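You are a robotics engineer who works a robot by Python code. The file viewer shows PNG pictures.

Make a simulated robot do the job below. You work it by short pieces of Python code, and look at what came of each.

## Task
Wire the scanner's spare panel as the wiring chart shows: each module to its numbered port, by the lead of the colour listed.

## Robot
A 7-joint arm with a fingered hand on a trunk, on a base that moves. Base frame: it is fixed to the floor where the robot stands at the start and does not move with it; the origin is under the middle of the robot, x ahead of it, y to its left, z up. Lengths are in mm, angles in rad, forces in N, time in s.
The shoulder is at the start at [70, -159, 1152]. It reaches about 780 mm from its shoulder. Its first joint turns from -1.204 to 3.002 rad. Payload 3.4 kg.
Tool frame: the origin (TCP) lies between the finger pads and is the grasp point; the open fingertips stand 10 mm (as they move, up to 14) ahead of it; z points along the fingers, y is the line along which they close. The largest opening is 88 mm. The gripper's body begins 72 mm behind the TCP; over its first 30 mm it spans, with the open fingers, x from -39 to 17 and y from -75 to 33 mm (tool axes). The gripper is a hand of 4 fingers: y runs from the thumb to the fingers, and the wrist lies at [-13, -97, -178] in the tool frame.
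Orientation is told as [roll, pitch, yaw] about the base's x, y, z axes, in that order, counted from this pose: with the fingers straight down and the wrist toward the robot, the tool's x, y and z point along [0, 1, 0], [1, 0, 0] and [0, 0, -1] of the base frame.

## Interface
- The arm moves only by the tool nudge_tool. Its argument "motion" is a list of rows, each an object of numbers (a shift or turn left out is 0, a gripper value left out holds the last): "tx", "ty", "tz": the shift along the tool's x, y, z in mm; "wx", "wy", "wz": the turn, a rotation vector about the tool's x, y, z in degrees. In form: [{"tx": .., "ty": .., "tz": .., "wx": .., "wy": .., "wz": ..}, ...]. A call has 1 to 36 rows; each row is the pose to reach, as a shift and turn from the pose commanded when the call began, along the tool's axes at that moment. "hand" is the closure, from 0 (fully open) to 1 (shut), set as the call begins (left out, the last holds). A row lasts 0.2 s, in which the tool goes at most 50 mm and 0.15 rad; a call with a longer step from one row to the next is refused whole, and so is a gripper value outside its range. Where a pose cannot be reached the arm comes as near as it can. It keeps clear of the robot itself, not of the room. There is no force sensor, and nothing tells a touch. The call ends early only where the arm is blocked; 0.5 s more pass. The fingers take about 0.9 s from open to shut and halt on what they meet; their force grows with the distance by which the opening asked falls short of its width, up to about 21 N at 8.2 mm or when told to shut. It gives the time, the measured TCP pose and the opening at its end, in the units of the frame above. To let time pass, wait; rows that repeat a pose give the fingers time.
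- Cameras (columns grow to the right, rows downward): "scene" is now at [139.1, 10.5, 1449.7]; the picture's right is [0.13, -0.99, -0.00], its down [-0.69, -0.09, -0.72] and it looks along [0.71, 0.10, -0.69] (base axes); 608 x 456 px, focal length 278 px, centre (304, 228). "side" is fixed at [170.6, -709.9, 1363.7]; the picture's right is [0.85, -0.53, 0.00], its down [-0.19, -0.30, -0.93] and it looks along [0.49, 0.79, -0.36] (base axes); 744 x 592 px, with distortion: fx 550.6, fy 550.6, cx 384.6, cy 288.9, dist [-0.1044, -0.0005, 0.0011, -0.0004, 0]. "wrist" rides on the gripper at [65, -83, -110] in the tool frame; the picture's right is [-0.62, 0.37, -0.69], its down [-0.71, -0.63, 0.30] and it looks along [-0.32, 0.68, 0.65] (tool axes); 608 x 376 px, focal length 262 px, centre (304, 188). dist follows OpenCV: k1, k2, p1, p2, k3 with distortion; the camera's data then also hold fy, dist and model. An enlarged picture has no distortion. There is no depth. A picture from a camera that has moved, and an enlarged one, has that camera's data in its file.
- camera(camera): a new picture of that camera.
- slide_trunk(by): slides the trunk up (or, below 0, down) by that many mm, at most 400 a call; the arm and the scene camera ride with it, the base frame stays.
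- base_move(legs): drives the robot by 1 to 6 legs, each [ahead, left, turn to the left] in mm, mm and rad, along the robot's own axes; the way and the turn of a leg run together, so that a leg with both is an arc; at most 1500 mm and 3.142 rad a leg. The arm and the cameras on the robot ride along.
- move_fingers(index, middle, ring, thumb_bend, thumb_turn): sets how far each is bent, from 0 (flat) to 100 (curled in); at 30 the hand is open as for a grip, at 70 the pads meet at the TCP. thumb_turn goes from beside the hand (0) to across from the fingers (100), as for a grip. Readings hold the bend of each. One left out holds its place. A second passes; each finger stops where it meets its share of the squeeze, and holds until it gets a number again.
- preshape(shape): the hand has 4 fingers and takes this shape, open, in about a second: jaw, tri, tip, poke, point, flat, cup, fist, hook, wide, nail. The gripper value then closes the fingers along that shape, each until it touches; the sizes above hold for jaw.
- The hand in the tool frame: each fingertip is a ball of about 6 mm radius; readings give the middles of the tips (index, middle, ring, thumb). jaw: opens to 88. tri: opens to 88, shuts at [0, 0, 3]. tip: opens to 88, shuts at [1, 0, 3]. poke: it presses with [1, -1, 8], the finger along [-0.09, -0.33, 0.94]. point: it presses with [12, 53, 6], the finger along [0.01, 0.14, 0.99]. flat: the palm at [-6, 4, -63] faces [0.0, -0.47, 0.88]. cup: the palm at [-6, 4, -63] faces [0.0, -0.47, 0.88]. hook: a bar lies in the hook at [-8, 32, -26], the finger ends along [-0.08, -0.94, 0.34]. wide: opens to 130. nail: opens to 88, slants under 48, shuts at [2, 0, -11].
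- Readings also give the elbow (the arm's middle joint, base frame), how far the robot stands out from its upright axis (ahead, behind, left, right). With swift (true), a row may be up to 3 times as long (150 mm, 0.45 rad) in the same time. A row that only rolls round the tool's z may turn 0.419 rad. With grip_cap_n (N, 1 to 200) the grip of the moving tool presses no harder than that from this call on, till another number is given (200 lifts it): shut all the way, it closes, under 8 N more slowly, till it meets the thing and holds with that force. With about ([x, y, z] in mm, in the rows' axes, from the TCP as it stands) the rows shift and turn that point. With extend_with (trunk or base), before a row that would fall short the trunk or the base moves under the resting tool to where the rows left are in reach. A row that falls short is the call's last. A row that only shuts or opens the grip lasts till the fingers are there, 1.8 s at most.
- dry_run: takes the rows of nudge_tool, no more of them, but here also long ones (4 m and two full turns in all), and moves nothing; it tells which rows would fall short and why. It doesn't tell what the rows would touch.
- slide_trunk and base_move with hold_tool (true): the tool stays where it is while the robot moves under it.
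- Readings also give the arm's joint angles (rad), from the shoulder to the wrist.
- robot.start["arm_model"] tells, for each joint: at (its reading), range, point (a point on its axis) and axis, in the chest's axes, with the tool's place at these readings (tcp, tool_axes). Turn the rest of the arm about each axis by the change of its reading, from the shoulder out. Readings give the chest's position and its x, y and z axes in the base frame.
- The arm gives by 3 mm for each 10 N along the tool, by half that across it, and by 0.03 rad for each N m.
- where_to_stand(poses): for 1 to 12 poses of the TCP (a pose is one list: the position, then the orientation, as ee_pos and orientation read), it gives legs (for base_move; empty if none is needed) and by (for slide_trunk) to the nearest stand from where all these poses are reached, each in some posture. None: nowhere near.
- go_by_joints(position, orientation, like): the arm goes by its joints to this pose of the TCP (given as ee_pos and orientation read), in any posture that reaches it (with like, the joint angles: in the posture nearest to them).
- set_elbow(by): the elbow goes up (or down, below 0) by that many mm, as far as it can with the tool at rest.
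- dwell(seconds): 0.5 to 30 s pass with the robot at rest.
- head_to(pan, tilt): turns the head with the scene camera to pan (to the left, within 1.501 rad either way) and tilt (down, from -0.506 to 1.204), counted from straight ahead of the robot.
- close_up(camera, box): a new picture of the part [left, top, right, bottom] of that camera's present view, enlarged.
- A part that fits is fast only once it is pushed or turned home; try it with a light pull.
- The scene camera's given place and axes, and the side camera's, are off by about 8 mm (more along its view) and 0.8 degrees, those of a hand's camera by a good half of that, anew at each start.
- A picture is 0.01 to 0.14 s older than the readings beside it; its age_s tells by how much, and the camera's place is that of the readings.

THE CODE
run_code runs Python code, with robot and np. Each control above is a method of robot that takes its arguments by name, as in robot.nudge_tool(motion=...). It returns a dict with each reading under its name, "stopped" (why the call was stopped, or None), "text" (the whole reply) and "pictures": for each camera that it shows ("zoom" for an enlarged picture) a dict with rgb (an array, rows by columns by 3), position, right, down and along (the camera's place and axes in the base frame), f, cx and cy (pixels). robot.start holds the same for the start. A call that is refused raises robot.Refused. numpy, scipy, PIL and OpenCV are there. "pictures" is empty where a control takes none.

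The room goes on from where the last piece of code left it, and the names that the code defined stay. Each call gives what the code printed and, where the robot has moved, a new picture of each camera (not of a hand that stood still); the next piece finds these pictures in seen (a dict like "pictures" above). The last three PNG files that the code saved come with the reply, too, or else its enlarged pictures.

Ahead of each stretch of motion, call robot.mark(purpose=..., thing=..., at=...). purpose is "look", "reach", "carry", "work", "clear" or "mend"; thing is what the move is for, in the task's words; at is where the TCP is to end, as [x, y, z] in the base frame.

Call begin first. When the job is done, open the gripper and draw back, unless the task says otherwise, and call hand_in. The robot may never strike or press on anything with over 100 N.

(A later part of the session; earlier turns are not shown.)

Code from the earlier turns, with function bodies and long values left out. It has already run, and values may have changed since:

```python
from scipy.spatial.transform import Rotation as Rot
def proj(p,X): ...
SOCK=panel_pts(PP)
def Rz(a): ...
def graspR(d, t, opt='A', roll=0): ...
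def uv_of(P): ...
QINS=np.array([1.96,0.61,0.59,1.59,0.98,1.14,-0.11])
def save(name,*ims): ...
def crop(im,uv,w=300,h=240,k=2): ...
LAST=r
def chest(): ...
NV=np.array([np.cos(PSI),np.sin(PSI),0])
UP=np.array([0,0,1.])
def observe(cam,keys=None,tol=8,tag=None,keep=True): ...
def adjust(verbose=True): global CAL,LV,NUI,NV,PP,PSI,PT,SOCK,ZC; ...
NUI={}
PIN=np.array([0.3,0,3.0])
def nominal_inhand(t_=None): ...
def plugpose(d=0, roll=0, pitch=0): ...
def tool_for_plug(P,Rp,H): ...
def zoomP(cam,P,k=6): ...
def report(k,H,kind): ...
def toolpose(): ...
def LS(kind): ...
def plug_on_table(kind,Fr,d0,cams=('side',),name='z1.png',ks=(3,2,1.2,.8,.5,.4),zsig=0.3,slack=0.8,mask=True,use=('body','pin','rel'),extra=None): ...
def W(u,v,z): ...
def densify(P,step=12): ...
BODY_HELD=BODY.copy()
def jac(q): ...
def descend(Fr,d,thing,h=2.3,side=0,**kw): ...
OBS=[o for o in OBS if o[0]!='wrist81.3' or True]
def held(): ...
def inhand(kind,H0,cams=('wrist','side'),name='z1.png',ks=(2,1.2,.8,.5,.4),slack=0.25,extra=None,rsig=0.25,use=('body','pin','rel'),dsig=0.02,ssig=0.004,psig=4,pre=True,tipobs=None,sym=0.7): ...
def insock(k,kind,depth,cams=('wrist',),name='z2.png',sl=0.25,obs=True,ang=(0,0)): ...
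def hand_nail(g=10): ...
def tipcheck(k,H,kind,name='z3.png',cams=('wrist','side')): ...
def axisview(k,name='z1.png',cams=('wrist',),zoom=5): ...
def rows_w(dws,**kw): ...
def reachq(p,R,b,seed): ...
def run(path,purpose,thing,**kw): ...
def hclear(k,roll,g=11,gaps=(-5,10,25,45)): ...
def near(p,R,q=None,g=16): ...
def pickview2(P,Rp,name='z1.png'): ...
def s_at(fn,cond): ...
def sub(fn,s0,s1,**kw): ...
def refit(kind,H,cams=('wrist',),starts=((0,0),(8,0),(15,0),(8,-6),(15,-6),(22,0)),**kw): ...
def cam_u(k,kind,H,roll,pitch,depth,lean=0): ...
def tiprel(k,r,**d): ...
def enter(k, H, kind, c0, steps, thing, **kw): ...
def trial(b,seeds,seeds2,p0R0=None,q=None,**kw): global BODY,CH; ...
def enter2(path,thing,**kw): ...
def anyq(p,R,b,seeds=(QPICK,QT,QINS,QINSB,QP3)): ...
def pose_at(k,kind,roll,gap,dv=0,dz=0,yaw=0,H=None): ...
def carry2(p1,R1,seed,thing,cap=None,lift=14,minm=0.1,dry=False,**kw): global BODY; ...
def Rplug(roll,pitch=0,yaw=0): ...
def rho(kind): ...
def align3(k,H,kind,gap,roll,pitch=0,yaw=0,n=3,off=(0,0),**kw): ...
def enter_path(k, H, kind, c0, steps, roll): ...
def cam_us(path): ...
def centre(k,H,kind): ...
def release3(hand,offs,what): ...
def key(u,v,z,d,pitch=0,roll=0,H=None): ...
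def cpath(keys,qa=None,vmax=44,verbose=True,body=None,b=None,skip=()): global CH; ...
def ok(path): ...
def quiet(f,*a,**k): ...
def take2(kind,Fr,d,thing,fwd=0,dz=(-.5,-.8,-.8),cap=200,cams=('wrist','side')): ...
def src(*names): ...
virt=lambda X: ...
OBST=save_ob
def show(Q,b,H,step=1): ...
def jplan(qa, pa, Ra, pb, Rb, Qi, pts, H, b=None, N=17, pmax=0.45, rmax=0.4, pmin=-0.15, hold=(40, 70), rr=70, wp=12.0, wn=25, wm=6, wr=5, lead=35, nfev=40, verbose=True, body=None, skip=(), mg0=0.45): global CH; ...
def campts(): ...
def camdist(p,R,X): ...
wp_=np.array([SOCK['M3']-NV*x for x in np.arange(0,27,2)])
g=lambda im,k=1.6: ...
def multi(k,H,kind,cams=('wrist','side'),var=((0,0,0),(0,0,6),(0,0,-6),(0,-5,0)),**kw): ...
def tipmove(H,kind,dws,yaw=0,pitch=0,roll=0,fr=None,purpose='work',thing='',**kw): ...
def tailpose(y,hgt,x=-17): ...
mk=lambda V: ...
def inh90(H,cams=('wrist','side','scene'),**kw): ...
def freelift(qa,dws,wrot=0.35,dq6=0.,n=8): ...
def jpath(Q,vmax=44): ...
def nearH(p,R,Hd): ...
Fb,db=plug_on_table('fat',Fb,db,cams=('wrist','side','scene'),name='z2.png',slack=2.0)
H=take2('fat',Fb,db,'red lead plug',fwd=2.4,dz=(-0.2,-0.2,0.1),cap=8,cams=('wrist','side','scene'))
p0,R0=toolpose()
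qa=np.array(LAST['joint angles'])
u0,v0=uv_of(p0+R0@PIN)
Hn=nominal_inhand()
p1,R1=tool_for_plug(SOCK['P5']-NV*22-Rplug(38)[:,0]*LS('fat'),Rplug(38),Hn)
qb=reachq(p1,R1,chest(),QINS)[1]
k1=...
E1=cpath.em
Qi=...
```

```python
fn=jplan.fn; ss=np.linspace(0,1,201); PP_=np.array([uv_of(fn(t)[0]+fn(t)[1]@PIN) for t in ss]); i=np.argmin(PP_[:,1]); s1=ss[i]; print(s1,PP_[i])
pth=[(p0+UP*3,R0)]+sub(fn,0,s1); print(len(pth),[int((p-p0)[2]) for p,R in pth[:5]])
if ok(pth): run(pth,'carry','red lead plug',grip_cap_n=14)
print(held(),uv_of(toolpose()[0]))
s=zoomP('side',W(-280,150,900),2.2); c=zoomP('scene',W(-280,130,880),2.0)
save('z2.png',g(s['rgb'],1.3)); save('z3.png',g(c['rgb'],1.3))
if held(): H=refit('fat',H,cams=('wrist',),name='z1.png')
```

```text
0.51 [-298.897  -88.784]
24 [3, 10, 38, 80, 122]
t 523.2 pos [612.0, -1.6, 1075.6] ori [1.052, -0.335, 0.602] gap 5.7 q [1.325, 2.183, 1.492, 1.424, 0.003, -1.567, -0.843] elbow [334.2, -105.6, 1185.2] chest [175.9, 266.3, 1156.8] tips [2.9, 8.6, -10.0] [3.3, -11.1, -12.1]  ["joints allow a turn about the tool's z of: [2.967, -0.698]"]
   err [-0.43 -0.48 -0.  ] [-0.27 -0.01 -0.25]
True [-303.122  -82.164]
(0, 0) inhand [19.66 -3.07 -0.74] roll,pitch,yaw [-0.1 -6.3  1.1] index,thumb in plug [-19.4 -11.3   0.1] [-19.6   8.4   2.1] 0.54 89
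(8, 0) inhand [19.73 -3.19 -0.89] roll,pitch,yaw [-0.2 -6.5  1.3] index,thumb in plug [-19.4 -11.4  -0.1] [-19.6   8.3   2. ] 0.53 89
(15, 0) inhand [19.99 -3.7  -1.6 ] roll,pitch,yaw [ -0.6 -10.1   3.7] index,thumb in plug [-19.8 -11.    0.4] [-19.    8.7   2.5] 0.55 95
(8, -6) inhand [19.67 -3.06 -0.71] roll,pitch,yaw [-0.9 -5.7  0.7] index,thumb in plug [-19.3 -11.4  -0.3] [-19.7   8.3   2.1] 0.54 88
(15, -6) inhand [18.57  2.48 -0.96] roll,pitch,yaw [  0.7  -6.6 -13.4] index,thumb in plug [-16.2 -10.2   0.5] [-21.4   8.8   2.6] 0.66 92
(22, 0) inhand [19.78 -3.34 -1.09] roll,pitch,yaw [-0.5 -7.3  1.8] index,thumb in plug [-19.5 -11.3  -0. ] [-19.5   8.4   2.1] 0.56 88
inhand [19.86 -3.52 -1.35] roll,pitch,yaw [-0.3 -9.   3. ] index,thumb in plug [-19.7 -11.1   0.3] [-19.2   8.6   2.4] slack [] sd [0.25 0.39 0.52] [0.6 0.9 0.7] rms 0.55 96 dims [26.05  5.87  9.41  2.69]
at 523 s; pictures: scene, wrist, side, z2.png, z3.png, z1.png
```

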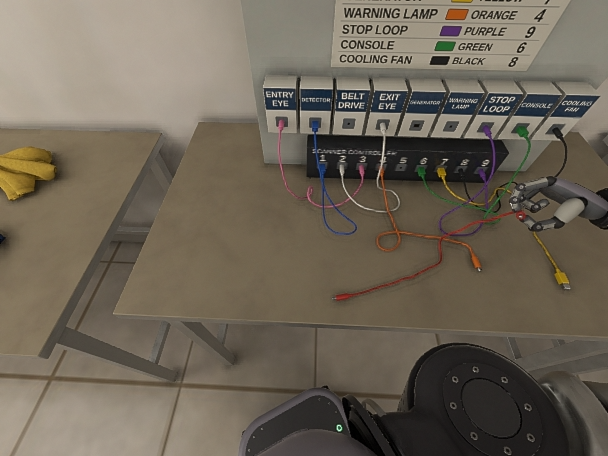

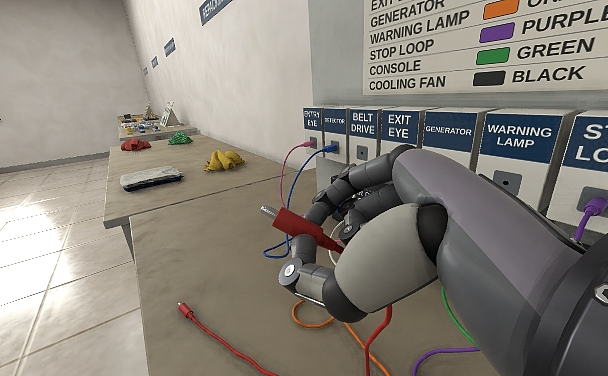

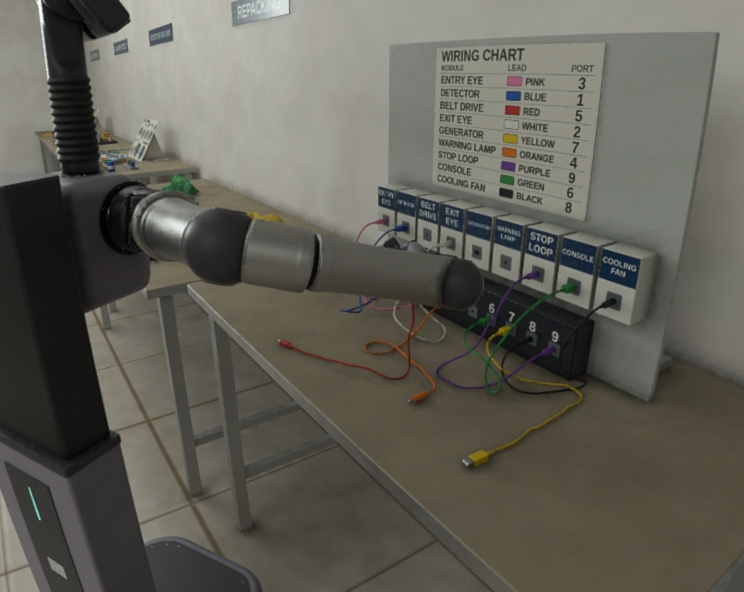

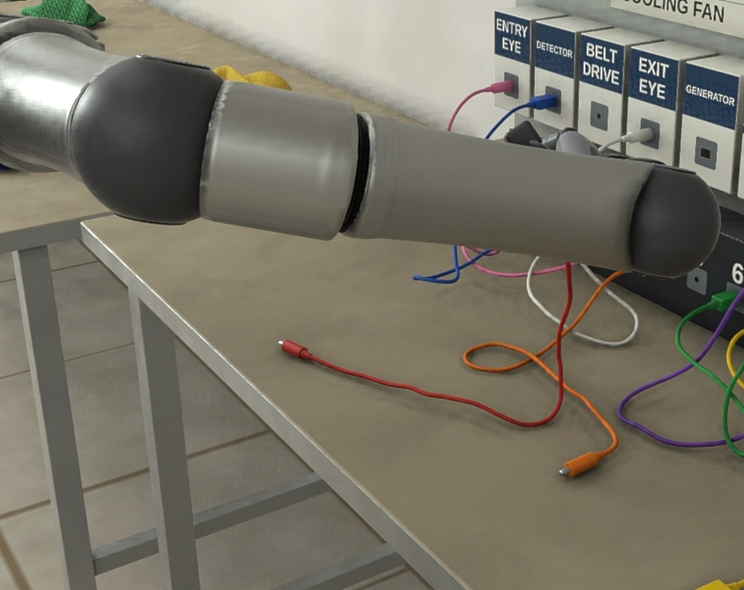

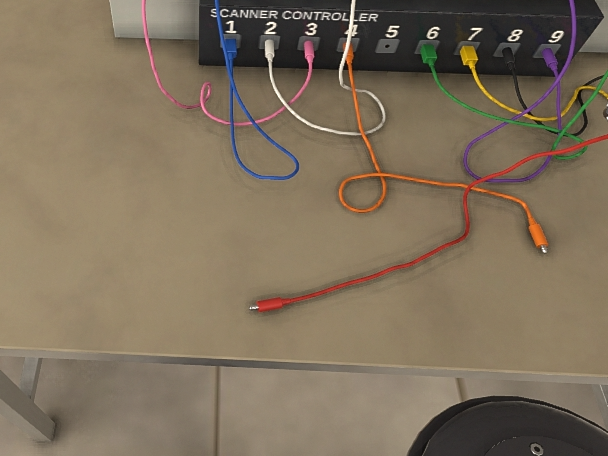

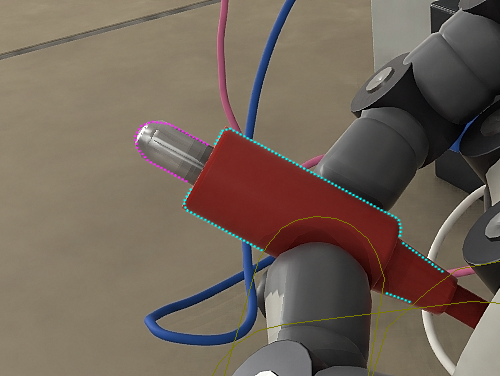

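```python
H=inhand('fat',(np.array([19.7,-3.1,-.8]),nominal_inhand()[1]@Rot.from_rotvec(np.radians([0,-6.8,1.3])).as_matrix()),cams=('wrist',),pre=False,name='z1.png',ks=(.8,.5,.4))
print(hand_nail(10.5).round())
def handpose(k,roll,tilt,x,yaw=0):
    R=Rplug(roll,0,yaw)@graspR(0,np.radians(tilt),'B'); return SOCK[k]+NV*x-R@(PIN+[0,-1.5,0]),R
wc=densify(OBST['white'],3)
for ro in (10,15,20,25,30,40,50):
    for yw in (0,-5):
        out=[]
        for x in (-50,-35,-19):
            pp,RR=handpose('P5',ro,37,x,yw); n_=near(pp,RR,qb,g=10.5); out.append(({k:v[0] for k,v in n_.items() if k!='arm' and v[0]<15},n_['arm']))
        print(ro,yw,out,cam_us([(pp,RR)]),int(camdist(pp,RR,wp_).min()-6),round(reachq(pp,RR,chest(),qb)[0],2))
```

```text
inhand [19.96 -3.67 -1.55] roll,pitch,yaw [-0.2 -9.8  3.7] index,thumb in plug [-19.8 -11.    0.4] [-19.1   8.7   2.4] slack [] sd [0.25 0.39 0.51] [0.6 0.8 0.6] rms 0.55 96 dims [26.05  5.86  9.41  2.69]
[[   2.   10.  -10.    6.]
 [   1.   18.  -12.    6.]
 [   0.   25.  -14.    6.]
 [   0.   25.  -14.    6.]
 [   1.   29.  -20.    6.]
 [   2.   33.  -26.    6.]
 [   2.   38.  -32.    6.]
 [   2.   38.  -32.    8.]
 [   2.   32.  -42.    8.]
 [   3.   27.  -52.    8.]
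 [   3.   22.  -62.    8.]
 [   2.  -10.  -12.    6.]
 [   1.  -17.  -14.    6.]
 [   1.  -23.  -15.    6.]
 [   1.  -30.  -17.    6.]
 [   1.  -30.  -17.    8.]
 [   1.  -30.  -25.    8.]
 [   1.  -30.  -34.    8.]
 [   1.  -30.  -42.    8.]
 [   2.  -33.  -48.   13.]
 [   4.  -36.  -62.   13.]
 [   5.  -38.  -75.   13.]
 [  -8.    1.  -27.    6.]
 [  -8.    9.  -27.    6.]
 [  -8.   17.  -26.    6.]
 [  -8.   25.  -26.    6.]
 [  -8.   25.  -26.    8.]
 [  -9.   24.  -38.    8.]
 [  -9.   23.  -50.    8.]
 [ -10.   22.  -62.    8.]
 [ -22.    0.  -32.    6.]
 [ -22.    7.  -31.    6.]
 [ -23.   15.  -31.    6.]
 [ -23.   22.  -30.    6.]
 [ -23.   22.  -30.    8.]
 [ -24.   21.  -41.    8.]
 [ -25.   21.  -51.    8.]
 [ -26.   20.  -62.    8.]
 [ -25.   15.  -78.   15.]
 [   3.   15.  -78.   15.]
 [ -12.  -12.  -92.   26.]
 [ -12.  -38. -108.   32.]
 [ -13.  -62. -130.   45.]
 [ -13.  -97. -178.   48.]
 [  69.  -92. -119.   19.]
 [  45.  -85. -128.   10.]
 [  25.  -78. -135.   10.]]
10 0 [({'white': -2, 'green': 10}, 8), ({'plugs': 4, 'white': -5, 'green': 8}, -1), ({'plugs': -7, 'white': -8, 'green': 7}, -8)] [-8.5] -10 0.89
10 -5 [({'plugs': 10, 'white': -4, 'green': 11}, 0), ({'plugs': -3, 'white': -10, 'green': 9}, -10), ({'plugs': -9, 'white': -15, 'green': 8}, -16)] [-1.4] -13 0.85
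15 0 [({'white': 11, 'green': 7}, 14), ({'plugs': 13, 'white': 6, 'green': 5}, 6), ({'plugs': 1, 'white': 1, 'green': 4}, 0)] [-8.5] 1 0.94
15 -5 [({'white': 6, 'green': 9}, 6), ({'plugs': 8, 'white': -2, 'green': 6}, -1), ({'plugs': 4, 'white': -6, 'green': 5}, -7)] [-1.4] -2 0.9
20 0 [({'green': 4}, 22), ({'plugs': 14, 'white': 14, 'green': 3}, 14), ({'plugs': 0, 'white': 10, 'green': 3}, 9)] [-8.5] 13 1.0
20 -5 [({'white': 13, 'green': 6}, 14), ({'white': 7, 'green': 4}, 7), ({'plugs': 4, 'white': 3, 'green': 3}, 2)] [-1.4] 10 0.94
25 0 [({'green': 3}, 30), ({'plugs': 14, 'green': 2}, 23), ({'plugs': 0, 'green': 2}, 18)] [-8.5] 25 1.05
25 -5 [({'green': 5}, 22), ({'green': 3}, 16), ({'plugs': 3, 'white': 12, 'green': 2}, 11)] [-1.4] 24 0.99
30 0 [({'green': 3}, 38), ({'green': 2}, 32), ({'plugs': 1, 'green': 3}, 28)] [-8.5] 38 1.1
30 -5 [({'green': 5}, 31), ({'green': 3}, 25), ({'plugs': 4, 'green': 3}, 21)] [-1.4] 37 1.04
40 0 [({'green': 5}, 55), ({'green': 2}, 50), ({'plugs': 5, 'green': 1}, 46)] [-8.5] 63 1.13
40 -5 [({'green': 7}, 49), ({'white': 14, 'green': 5}, 44), ({'plugs': 7, 'green': 2}, 40)] [-1.4] 62 1.13
50 0 [({'white': 11, 'green': 5}, 70), ({'white': 11, 'green': 1}, 66), ({'plugs': 7, 'green': 0}, 65)] [-8.5] 88 1.13
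50 -5 [({'white': 12, 'green': 7}, 66), ({'white': 10, 'green': 3}, 62), ({'plugs': 10, 'green': 2}, 59)] [-1.4] 87 1.16
at 523 s; pictures: z1.png
```

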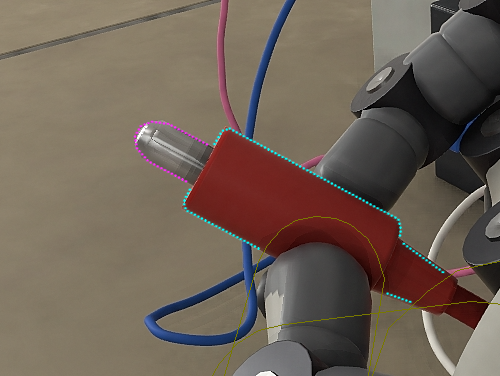

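```python
H=(np.array([19.8,-3.3,-1.1]),nominal_inhand()[1]@Rot.from_rotvec(np.radians([0,-8,2.3])).as_matrix())
p0,R0=toolpose(); qa=np.array(LAST['joint angles']); Rp=Rplug(28,8,0); p1,R1=tool_for_plug(SOCK['P5']-NV*19-Rp[:,0]*LS('fat'),Rp,H); print(near(p1,R1,qb,g=10.5))
Qk=[qa]+[q for q,t in zip(jplan.Q,np.linspace(0,1,len(jplan.Q))) if t>s1+.02]
path=jplan(qa,p0,R0,p1,R1,Qk,[W(-195,-20,1060),W(-125,0,985)],H,wp=6,lead=50,pmax=.6,rmax=.55,N=15,nfev=40,rr=60,hold=(1,60))
print([near(p,R,q,g=10.5) for (p,R),q in zip(path[-8:],jplan.em[-8:])],cam_us(path[-6:]))
if ok(path) and abs(jplan.em[-1][5])>.5 and jplan.em[-1][5]>0:
    run(path,'carry','red lead plug to port 5'); print(held())
    observe('wrist',tol=5); observe('scene',tol=5); adjust(False)
    H=refit('fat',H,cams=('wrist','side'),name='z1.png'); report('P5',H,'fat'); tipcheck('P5',H,'fat',cams=('wrist','side','scene'))
```

```text
{'plugs': (29, (2, 37, -32, 7)), 'white': (17, (-22, 0, -32, 6)), 'orange': (25, (1, -29, -17, 7)), 'green': (4, (2, 37, -32, 7)), 'arm': 30}
rows 20 cost 5.3 len 349 q end [ 1.35  1.45  1.5   1.54  1.03  1.08 -0.41] em [ 1.35  1.45  1.49  1.54  1.03  1.08 -0.41] margin 0.40 sv 0.19 head 222 panel 13 lead 14
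   0 [-292.  -86.] 1081.0 d 134 pitch 30 roll -19 [ 1.33  2.17  1.48  1.43  0.01 -1.53 -0.84] head 222 lead 163
   3 [-210.  -32.] 1060.0 d 114 pitch 34 roll -16 [ 1.32  2.12  1.47  1.62  0.09 -0.99 -0.75] head 226 lead 112
   6 [-164.  -12.] 1026.0 d 87 pitch 34 roll -9 [ 1.33  2.13  1.42  1.85  0.18 -0.41 -0.71] head 226 lead 90
   9 [-145.   -6.] 1005.0 d 59 pitch 34 roll 0 [ 1.38  2.12  1.39  2.05  0.29  0.14 -0.62] head 226 lead 73
   12 [-119.   -1.] 977.0 d 32 pitch 29 roll 11 [ 1.36  1.96  1.44  2.07  0.49  0.6  -0.49] head 237 lead 62
   15 [-91.  -0.] 945.0 d 10 pitch 18 roll 23 [ 1.37  1.74  1.5   1.91  0.8   0.93 -0.42] head 248 lead 36
   18 [-54.  -0.] 901.0 d 357 pitch 7 roll 28 [ 1.36  1.49  1.49  1.59  1.02  1.08 -0.4 ] head 255 lead 17
   19 [-49.  -0.] 895.0 d 356 pitch 7 roll 27 [ 1.35  1.45  1.49  1.54  1.03  1.08 -0.41] head 255 lead 14
[{'arm': 108}, {'arm': 109}, {'arm': 109}, {'arm': 91}, {'white': (30, (1, -29, -17, 7)), 'arm': 70}, {'white': (27, (1, -29, -17, 7)), 'green': (17, (2, 37, -32, 7)), 'arm': 50}, {'white': (21, (1, -10, -12, 6)), 'orange': (28, (1, -29, -17, 7)), 'green': (6, (2, 37, -32, 7)), 'arm': 36}, {'plugs': (29, (2, 37, -32, 7)), 'white': (17, (-22, 0, -32, 6)), 'orange': (25, (1, -29, -17, 7)), 'green': (4, (2, 37, -32, 7)), 'arm': 30}] [-133.3 -108.7  -81.1  -56.6  -38.5  -30.7]
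t 528.2 pos [865.9, 102.2, 884.9] ori [0.59, 0.49, -1.553] gap 5.6 q [1.314, 1.449, 1.545, 1.543, 1.025, 1.094, -0.407] elbow [517.5, -27.3, 1136.0] chest [177.0, 267.3, 1152.7] tips [2.9, 8.6, -10.0] [2.2, -11.0, -11.7]  ["joints allow a turn about the tool's z of: [2.967, -6.283]"]
   err [ 1.74  3.22 -1.01] [-0.06 -0.03  0.03]
True
wrist528.2 saw ['P5']
scene528.2 saw ['M2', 'M5']
(0, 0) inhand [19.63 -2.81 -0.98] roll,pitch,yaw [-0.1 -7.8  0.8] index,thumb in plug [-19.2 -11.1   0.4] [-20.3   8.5   1.6] 0.47 103
(8, 0) inhand [19.52 -2.71 -0.83] roll,pitch,yaw [-0.3 -9.8  2.3] index,thumb in plug [-19.4 -10.5   1.2] [-19.9   9.1   2.5] 0.49 109
(15, 0) inhand [19.66 -2.84 -0.99] roll,pitch,yaw [-0.2 -7.5  0.6] index,thumb in plug [-19.2 -11.2   0.2] [-20.3   8.4   1.5] 0.49 103
(8, -6) inhand [19.62 -2.78 -0.93] roll,pitch,yaw [-1.  -7.8  0.8] index,thumb in plug [-19.2 -11.1   0.2] [-20.3   8.5   1.7] 0.48 102
(15, -6) inhand [19.53 -2.7  -0.85] roll,pitch,yaw [-1.6 -9.8  2.1] index,thumb in plug [-19.4 -10.6   0.9] [-20.    9.    2.7] 0.51 109
(22, 0) inhand [19.52 -2.68 -0.82] roll,pitch,yaw [-0.5 -9.7  2.2] index,thumb in plug [-19.4 -10.6   1.1] [-20.    9.1   2.5] 0.53 108
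inhand [19.51 -2.68 -0.84] roll,pitch,yaw [-0.3 -9.7  2.2] index,thumb in plug [-19.3 -10.5   1.2] [-20.    9.1   2.4] slack [0.13 0.08] sd [0.1  0.16 0.22] [0.6 0.6 0.5] rms 0.50 109 dims [26.1   5.88  9.43  2.68]
tip from socket (in,left,up) [-17.6    0.94  -2.3 ] face [-26.87   1.71  -3.7 ] yaw left -4.8 pitch up 8.6 roll 27.7
at 528 s; pictures: scene, wrist, side, z1.png, z3.png
```

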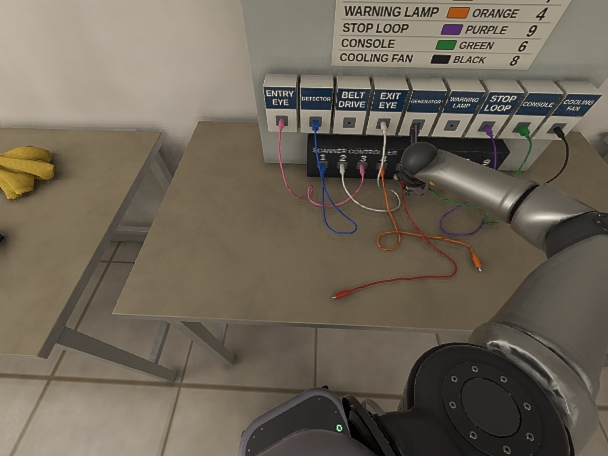

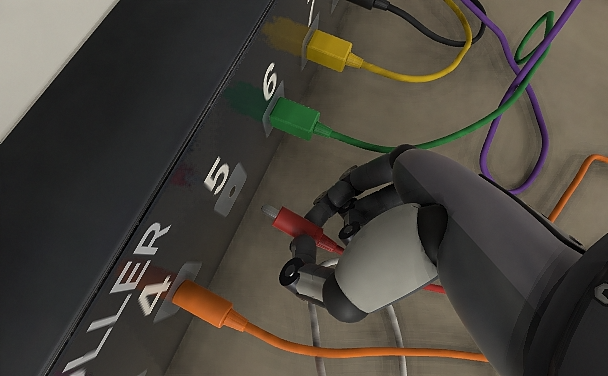

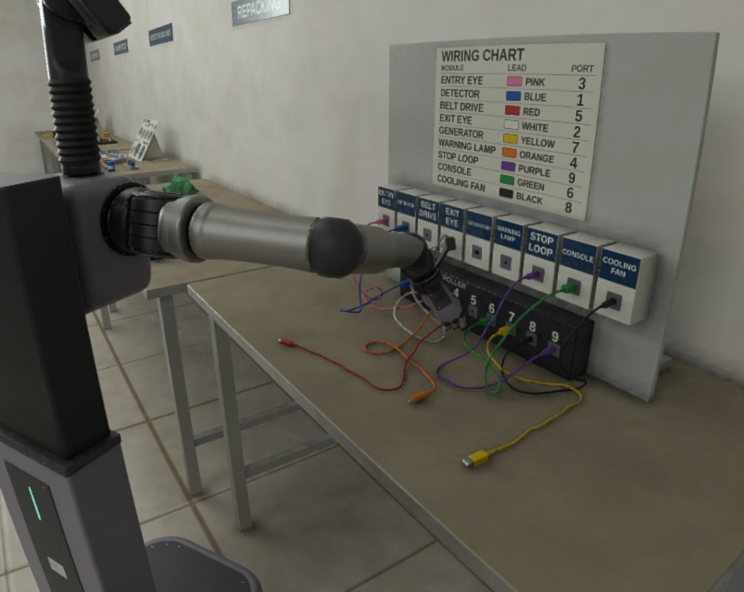

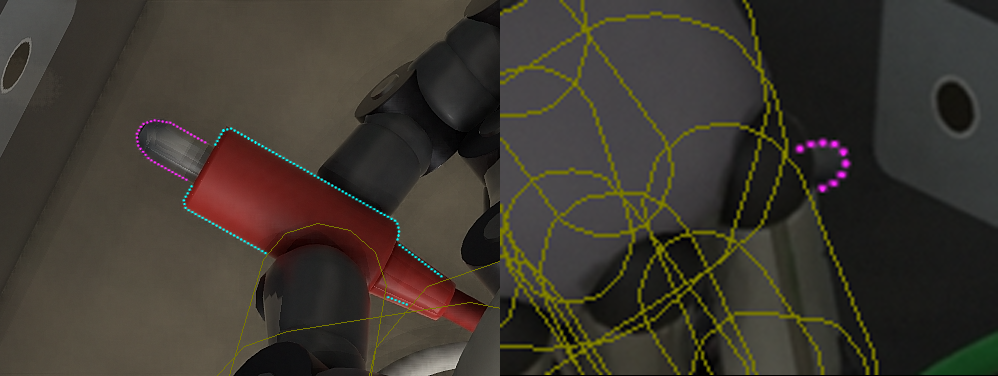

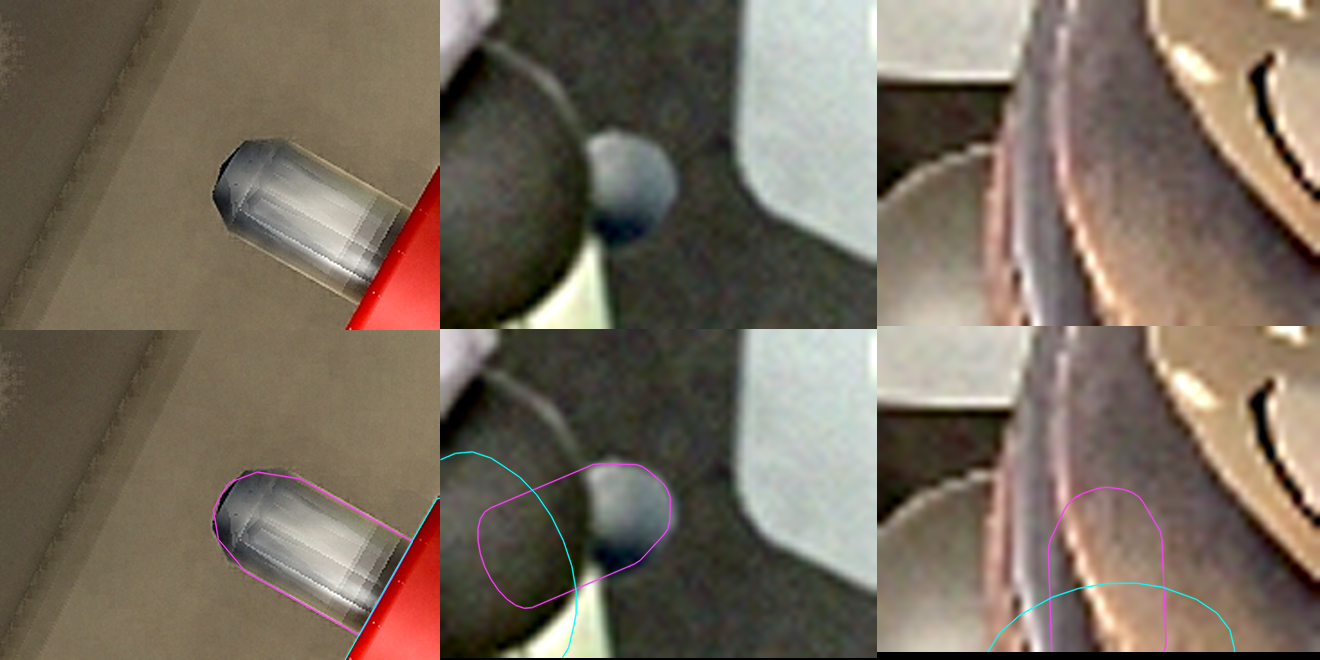

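```python
robot.mark(purpose='carry',thing='red lead plug to port 5',at=(toolpose()[0]+NV*15).tolist())
align3('P5',H,'fat',2.5,28,pitch=8,yaw=0)
observe('wrist',tol=5); adjust(False)
H=inhand('fat',H,cams=('wrist','side'),pre=False,ks=(2,1.2,.7,.5,.4),name='z1.png'); report('P5',H,'fat'); tipcheck('P5',H,'fat'); print(centre('P5',H,'fat').round(2),rho('fat'),cam_us([toolpose()]))
```

```text
t 529.3 pos [881.0, 99.7, 887.4] ori [0.554, 0.497, -1.553] gap 6.0 q [1.335, 1.403, 1.553, 1.438, 1.096, 1.103, -0.518] elbow [524.8, -16.8, 1134.0] chest [177.1, 267.4, 1152.7] tips [2.9, 8.6, -10.0] [2.2, -11.0, -11.7]  ["joints allow a turn about the tool's z of: [1.396, -1.571]"]
   err [ 0.61 -0.27  0.13] [0.12 0.34 0.08]
wrist529.3 saw []
inhand [18.79 -4.64 -1.25] roll,pitch,yaw [-0.7 -6.6  5.9] index,thumb in plug [-19.4 -11.3   0.1] [-18.8   8.3   1.4] slack [0. 0.] sd [0.27 0.41 0.54] [0.6 1.1 0.8] rms 0.54 97 dims [26.07  5.87  9.42  2.69]
tip from socket (in,left,up) [-2.85  1.36  0.45] face [-12.2    1.19  -0.49] yaw left 1.0 pitch up 5.7 roll 27.5
[-5.51  1.31  0.18] 2.6782283204651662 [-9.1]
at 530 s; pictures: scene, wrist, side, z1.png, z3.png
```

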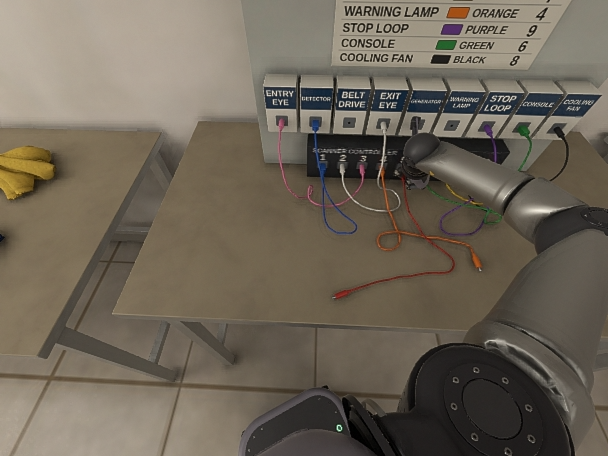

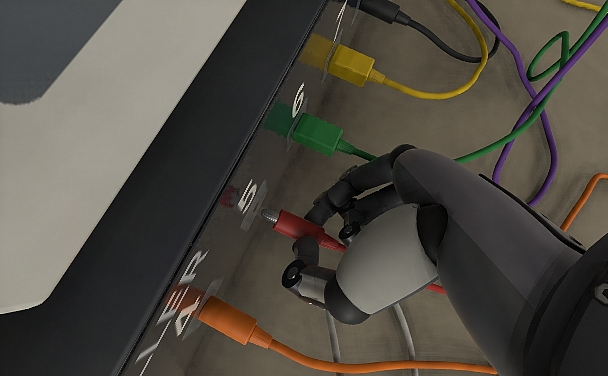

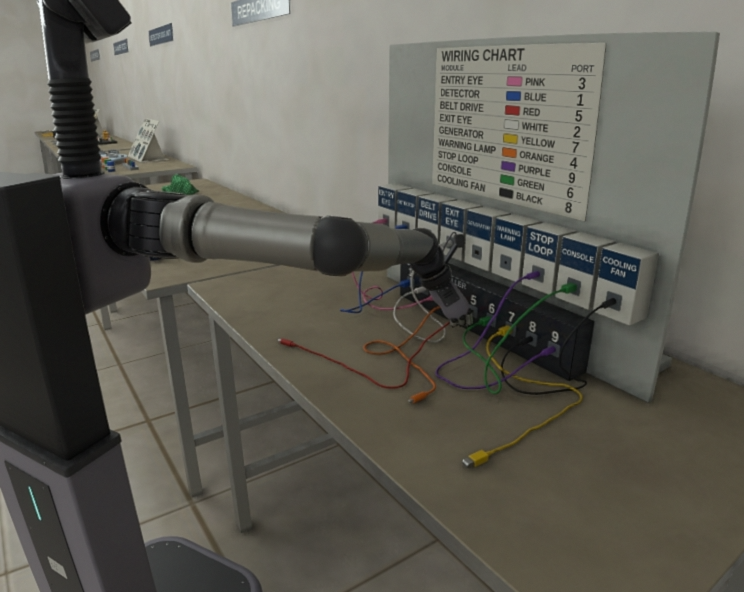

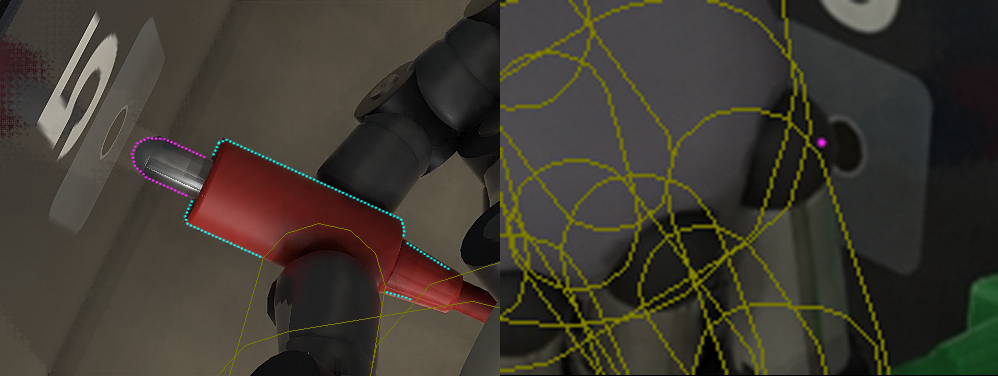

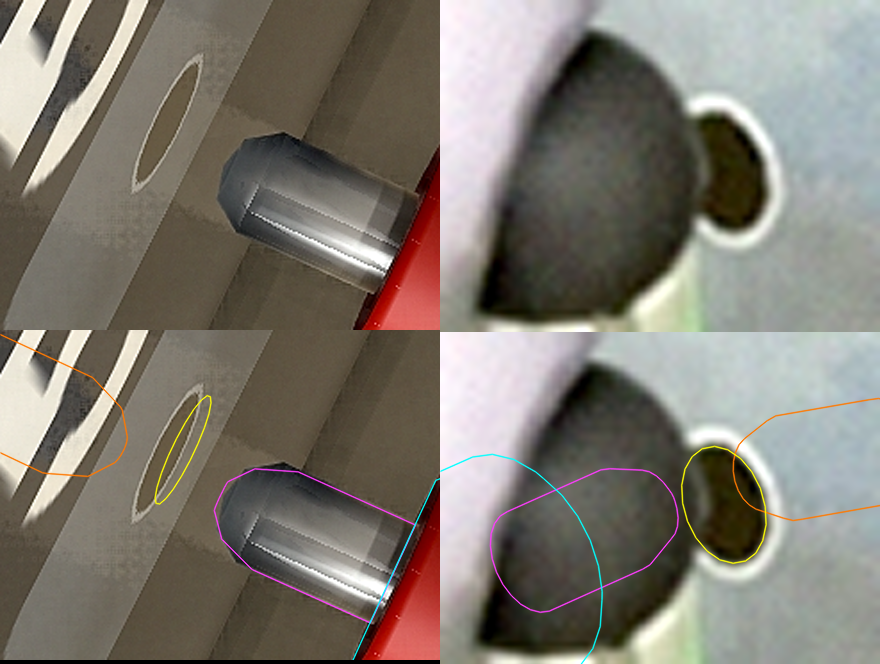

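```python
e_=tiprel('P5',rho('fat'),wrist=((167,123),(269,187)),side=((283,172),(214,174))); print(e_)
v=tipcheck.v['side'][0]; q=proj(v,SOCK['P5']-NV*3); im=crop(v['rgb'],q,60,45,14); im=np.clip((im.astype(float)/255)**.6*330,0,255).astype(np.uint8); save('z1.png',im)
g_=observe('wrist',tol=9); print(g_)
```

```text
centre [-5.62  0.35  1.  ] res px [ -6.8 -15.1 -16.1   2.7] sd/px [0.046 0.042 0.059]
[-2.942  0.345  1.004]
wrist529.3 saw []
{}
at 530 s; pictures: z1.png
```

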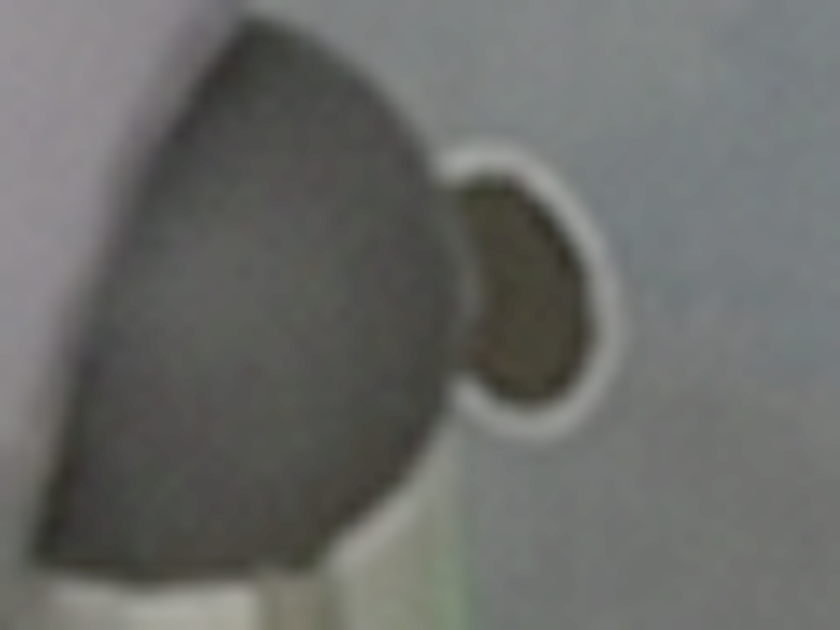

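```python
def tiprel1(k,c0,cam,h,t):
    v,sc_=tipcheck.v[cam]; B=plugpose(); X=SOCK[k]+B@c0; f=lambda c:(proj(v,SOCK[k]+B@c)-proj(v,SOCK[k]))*sc_
    J=np.array([(f(c0+np.eye(3)[i]*.5)-f(c0-np.eye(3)[i]*.5)) for i in range(3)]).T; r=np.array(t,float)-h-f(c0); dc=np.linalg.pinv(J)@r
    print('ray',(B.T@(X-v['position'])/np.linalg.norm(X-v['position'])).round(2),'corr',dc.round(2)); return c0+dc
c0=tiprel1('P5',centre('P5',H,'fat'),'wrist',np.array([167,123]),(269,187)); print(c0)
p,R=toolpose(); D=Rplug(28).T@R@H[1][:,0]; print('pitch,yaw in hand plane',np.degrees(np.arcsin(D[2])),np.degrees(np.arctan2(D[1],D[0])))
steps=[(-4.6,5,0,0,0),(-2.6,5,0,0,0),(-0.8,5,0.5,0,0),(0.8,3.5,1.5,0,0),(2.4,1,2.8,0.1,0.2),(4.6,0,4,.5,0.4)]
pth=enter_path('P5',H,'fat',c0,steps,28); print(cam_us(pth),[near(p_,R_,g=10.5) for p_,R_ in pth[-2:]])
```

```text
ray [ 0.14 -0.1  -0.98] corr [-0.58 -0.52 -0.03]
[-6.09   0.792  0.15 ]
pitch,yaw in hand plane 4.557205682519371 3.5547596631270153
[-7.6 -4.3 -1.5 -0.8 -2.1 -2.5] [{'plugs': (8, (2, 37, -32, 7)), 'white': (19, (-13, -62, -130, 45)), 'orange': (28, (1, -29, -17, 7)), 'green': (2, (2, 37, -32, 7)), 'arm': 19}, {'plugs': (6, (2, 37, -32, 7)), 'white': (18, (-13, -62, -130, 45)), 'orange': (29, (1, -29, -17, 7)), 'green': (2, (2, 37, -32, 7)), 'arm': 18}]
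at 530 s; pictures: none, as the robot has not moved
```

```python
steps=[(-4.8,5.6,1,0,0),(-2.8,6.5,1.9,0,0),(-0.8,7,2.4,0,0),(0.8,5,3.2,0,0),(2.4,1.5,4.4,0.1,0.3),(4.8,0,5.6,.5,0.5)]
pth=enter_path('P5',H,'fat',c0,steps,28); print(cam_us(pth))
enter2(pth,'red lead plug into port 5')
H2=insock('P5','fat',5,cams=('wrist',),name='z2.png',sl=.6); axisview('P5',cams=('wrist','side'))
```

```text
[-10.   -8.9  -5.6  -4.5  -5.6  -5.9]
t 531.4 pos [890.1, 100.5, 891.1] ori [0.615, 0.497, -1.623] gap 5.2 q [1.339, 1.372, 1.545, 1.424, 1.028, 1.117, -0.37] elbow [528.1, -13.7, 1133.7] chest [176.9, 267.3, 1153.7] tips [2.9, 8.6, -10.0] [0.7, -10.9, -11.5]  ["joints allow a turn about the tool's z of: [1.571, -3.665]"]
lag [ 3.4  0.8 -0.7] camera u -9.1
wrist531.4 saw []
insock P5 depth 3.56 gap 5.85 pitch up,yaw left [0.8 0.5] slack [-0.15  0.26] rms 0.64 64 index,thumb in plug [-18.3  -9.5  -3.6] [-18.7   7.8   5.7]
at 531 s; pictures: scene, wrist, side, z2.png, z1.png
```

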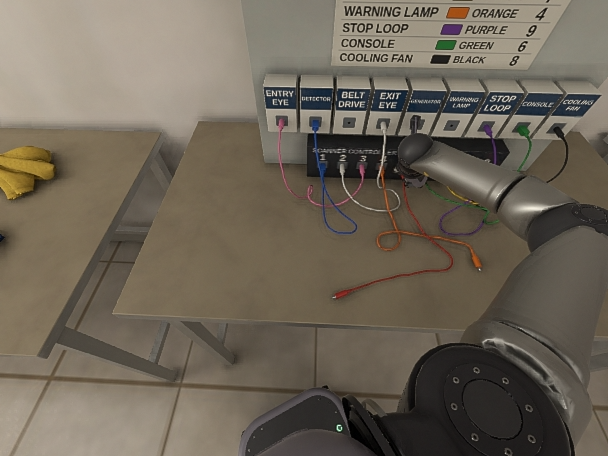

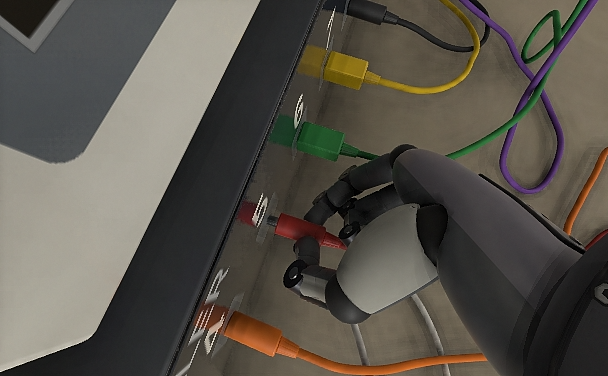

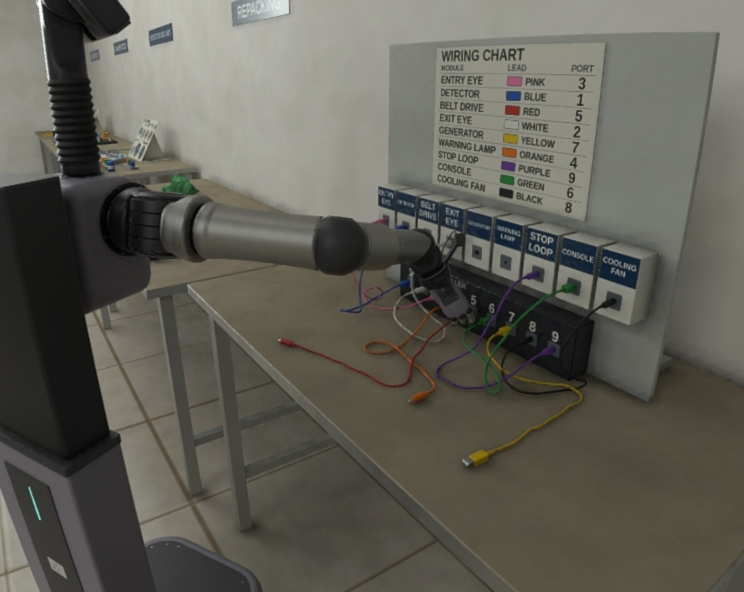

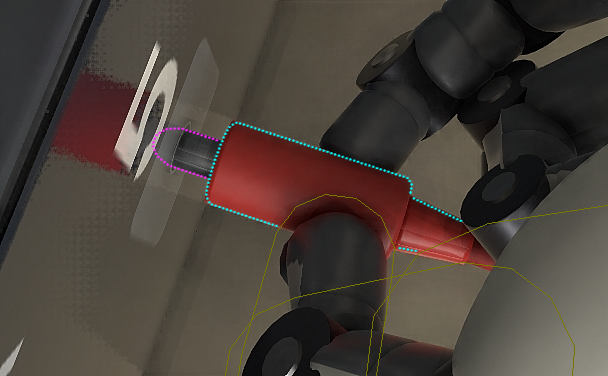

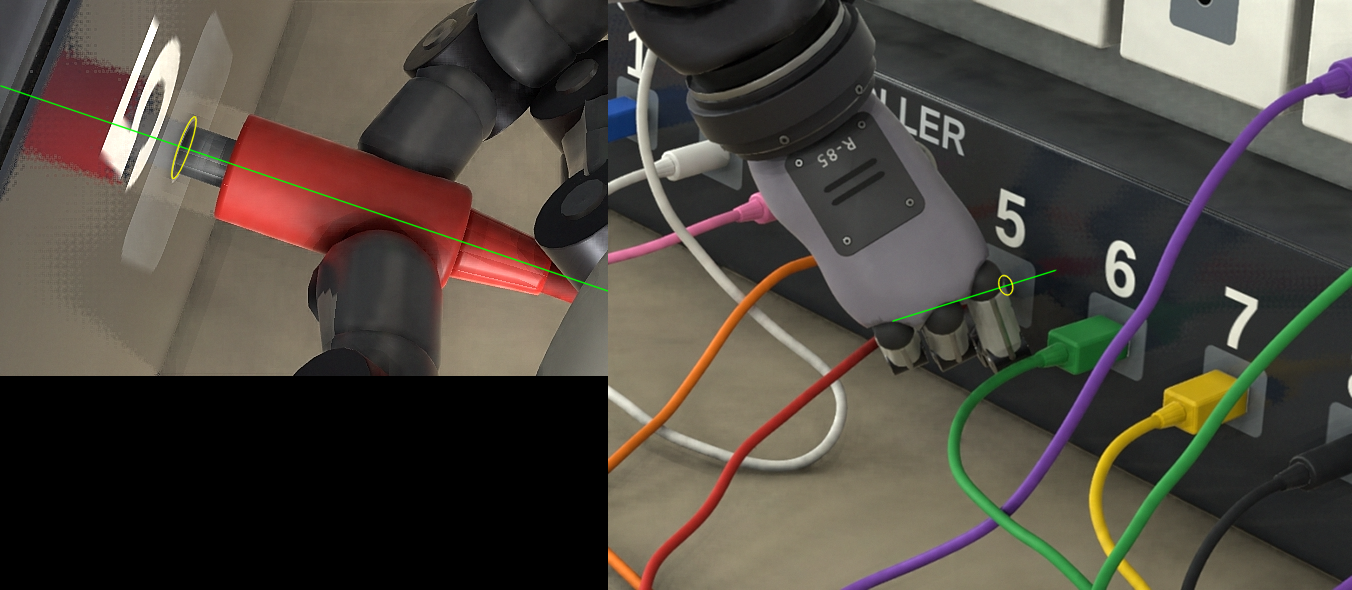

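```python
robot.mark(purpose='work',thing='red lead plug into port 5',at=(toolpose()[0]+NV*6).tolist())
rows_w([[1,0,0],[3.2,0.4,-.2],[5.8,0.9,-.4],[8.4,1.4,-.6]],grip_cap_n=200)
H2=insock('P5','fat',9,cams=('wrist',),name='z2.png',sl=.6); axisview('P5',cams=('wrist',))
```

```text
t 532.7 pos [896.8, 99.7, 889.8] ori [0.615, 0.496, -1.623] gap 5.3 q [1.344, 1.344, 1.543, 1.377, 1.037, 1.112, -0.389] elbow [534.6, -7.1, 1129.2] chest [175.3, 267.0, 1153.7] tips [2.9, 8.6, -10.0] [-1.8, -9.9, -12.2]  ["joints allow a turn about the tool's z of: [1.396, -3.491]"]
went [ 6.28  1.22 -0.58] lag [ 5.5  0.9 -0.7] camera u -2.5
wrist532.7 saw ['P5', 'P6']
insock P5 depth 9.94 gap -0.53 pitch up,yaw left [-8.3 -1.6] slack [-0.98  2.1 ] rms 0.92 65 index,thumb in plug [-16.9  -7.6  -6.8] [-21.7   9.5   0.7]
at 533 s; pictures: scene, wrist, side, z2.png, z1.png
```

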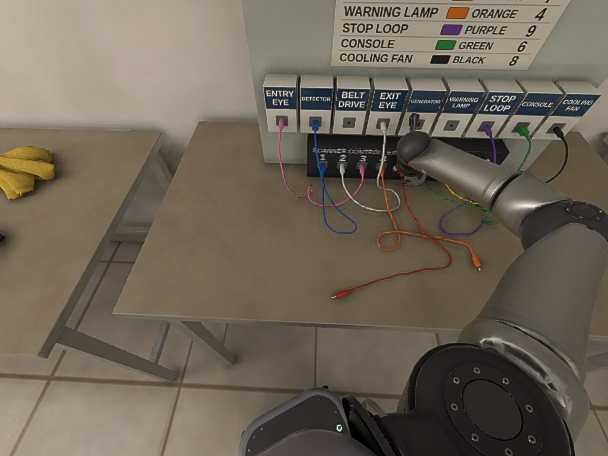

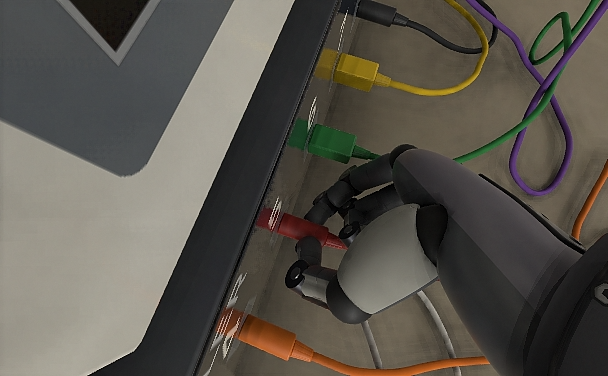

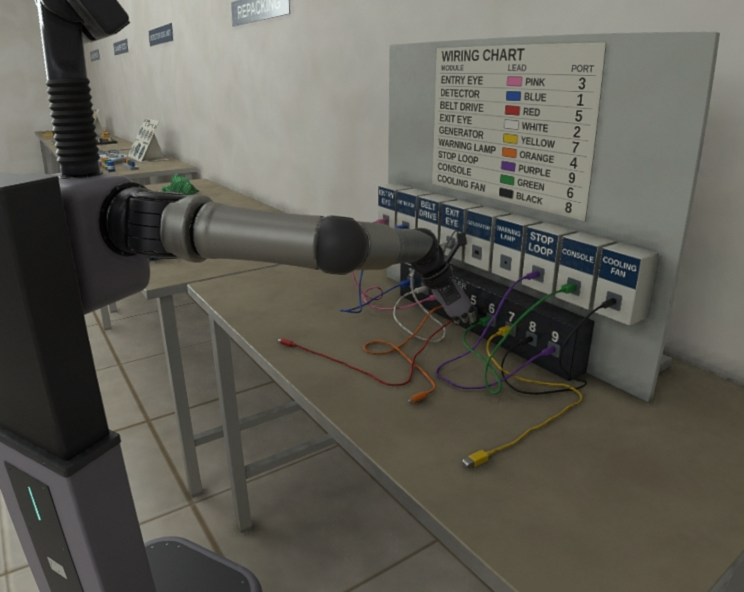

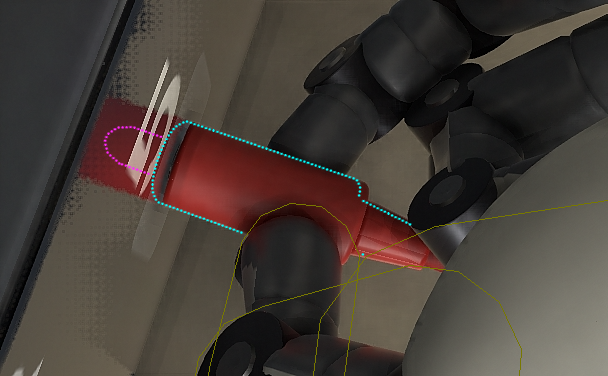

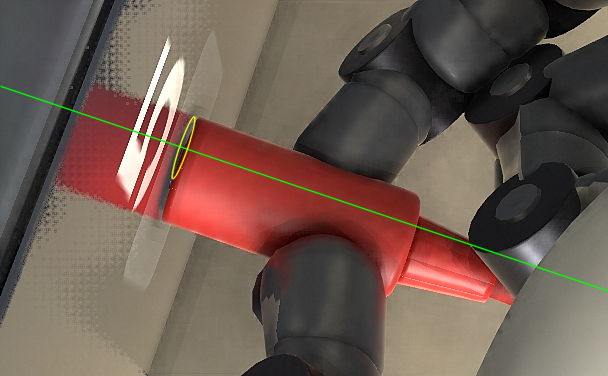

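```python
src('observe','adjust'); print(type(OBS),len(OBS)); print(NUI.get('wrist532.7'))
ims=[]
for k in ('P4','P5','P6'):
    v=zoomP('wrist',SOCK[k]-NV*4,6); ims.append(np.clip((crop(v['rgb'],proj(v,SOCK[k]-NV*3),200,200,2.5).astype(float)/255)**.6*330,0,255).astype(np.uint8))
save('z1.png',*ims)
```

```text
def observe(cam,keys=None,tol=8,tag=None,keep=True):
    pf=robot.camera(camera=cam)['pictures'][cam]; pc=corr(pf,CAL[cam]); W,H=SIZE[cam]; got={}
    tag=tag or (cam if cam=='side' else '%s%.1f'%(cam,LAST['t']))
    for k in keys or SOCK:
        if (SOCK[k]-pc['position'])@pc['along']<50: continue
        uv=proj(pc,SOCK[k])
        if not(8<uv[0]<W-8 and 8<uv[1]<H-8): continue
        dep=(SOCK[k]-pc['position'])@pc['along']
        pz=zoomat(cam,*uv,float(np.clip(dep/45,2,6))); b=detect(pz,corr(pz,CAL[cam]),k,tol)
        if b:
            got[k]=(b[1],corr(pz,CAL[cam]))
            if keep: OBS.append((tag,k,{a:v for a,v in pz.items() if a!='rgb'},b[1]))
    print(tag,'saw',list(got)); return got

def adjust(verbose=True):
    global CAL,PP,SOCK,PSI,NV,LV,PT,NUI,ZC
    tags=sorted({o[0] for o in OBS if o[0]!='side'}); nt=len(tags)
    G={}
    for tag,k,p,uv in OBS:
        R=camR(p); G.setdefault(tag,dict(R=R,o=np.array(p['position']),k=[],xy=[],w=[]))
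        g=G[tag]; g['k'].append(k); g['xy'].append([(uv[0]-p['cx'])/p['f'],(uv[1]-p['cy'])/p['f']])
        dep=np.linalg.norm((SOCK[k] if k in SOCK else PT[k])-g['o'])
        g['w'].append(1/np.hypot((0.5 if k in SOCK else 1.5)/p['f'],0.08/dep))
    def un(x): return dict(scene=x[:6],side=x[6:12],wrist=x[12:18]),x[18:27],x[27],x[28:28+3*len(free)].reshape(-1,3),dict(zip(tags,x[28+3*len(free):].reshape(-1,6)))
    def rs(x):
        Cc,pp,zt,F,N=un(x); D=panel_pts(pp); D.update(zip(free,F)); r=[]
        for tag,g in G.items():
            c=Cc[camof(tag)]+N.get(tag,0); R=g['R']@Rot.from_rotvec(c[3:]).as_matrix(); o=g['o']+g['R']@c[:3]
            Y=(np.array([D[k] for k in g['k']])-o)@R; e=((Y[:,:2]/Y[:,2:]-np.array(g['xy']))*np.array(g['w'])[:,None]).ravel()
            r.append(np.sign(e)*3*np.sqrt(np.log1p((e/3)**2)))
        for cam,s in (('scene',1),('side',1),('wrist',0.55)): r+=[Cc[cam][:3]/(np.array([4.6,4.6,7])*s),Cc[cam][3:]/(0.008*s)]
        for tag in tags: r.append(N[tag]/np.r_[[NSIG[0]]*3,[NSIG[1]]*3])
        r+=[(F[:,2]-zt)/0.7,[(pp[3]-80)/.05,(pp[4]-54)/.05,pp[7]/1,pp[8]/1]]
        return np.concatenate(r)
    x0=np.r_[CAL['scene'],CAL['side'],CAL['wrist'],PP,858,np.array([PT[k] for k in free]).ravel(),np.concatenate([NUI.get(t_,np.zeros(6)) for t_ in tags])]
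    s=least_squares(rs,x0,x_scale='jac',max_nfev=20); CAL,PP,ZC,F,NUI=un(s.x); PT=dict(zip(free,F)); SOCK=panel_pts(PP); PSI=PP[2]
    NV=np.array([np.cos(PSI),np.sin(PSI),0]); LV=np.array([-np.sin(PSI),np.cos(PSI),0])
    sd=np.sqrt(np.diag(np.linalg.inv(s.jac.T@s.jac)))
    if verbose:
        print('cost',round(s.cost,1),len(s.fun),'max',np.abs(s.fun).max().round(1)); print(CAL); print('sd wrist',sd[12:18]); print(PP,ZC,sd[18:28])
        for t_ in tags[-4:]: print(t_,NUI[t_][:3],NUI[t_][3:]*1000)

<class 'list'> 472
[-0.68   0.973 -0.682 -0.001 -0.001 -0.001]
at 533 s; pictures: z1.png
```

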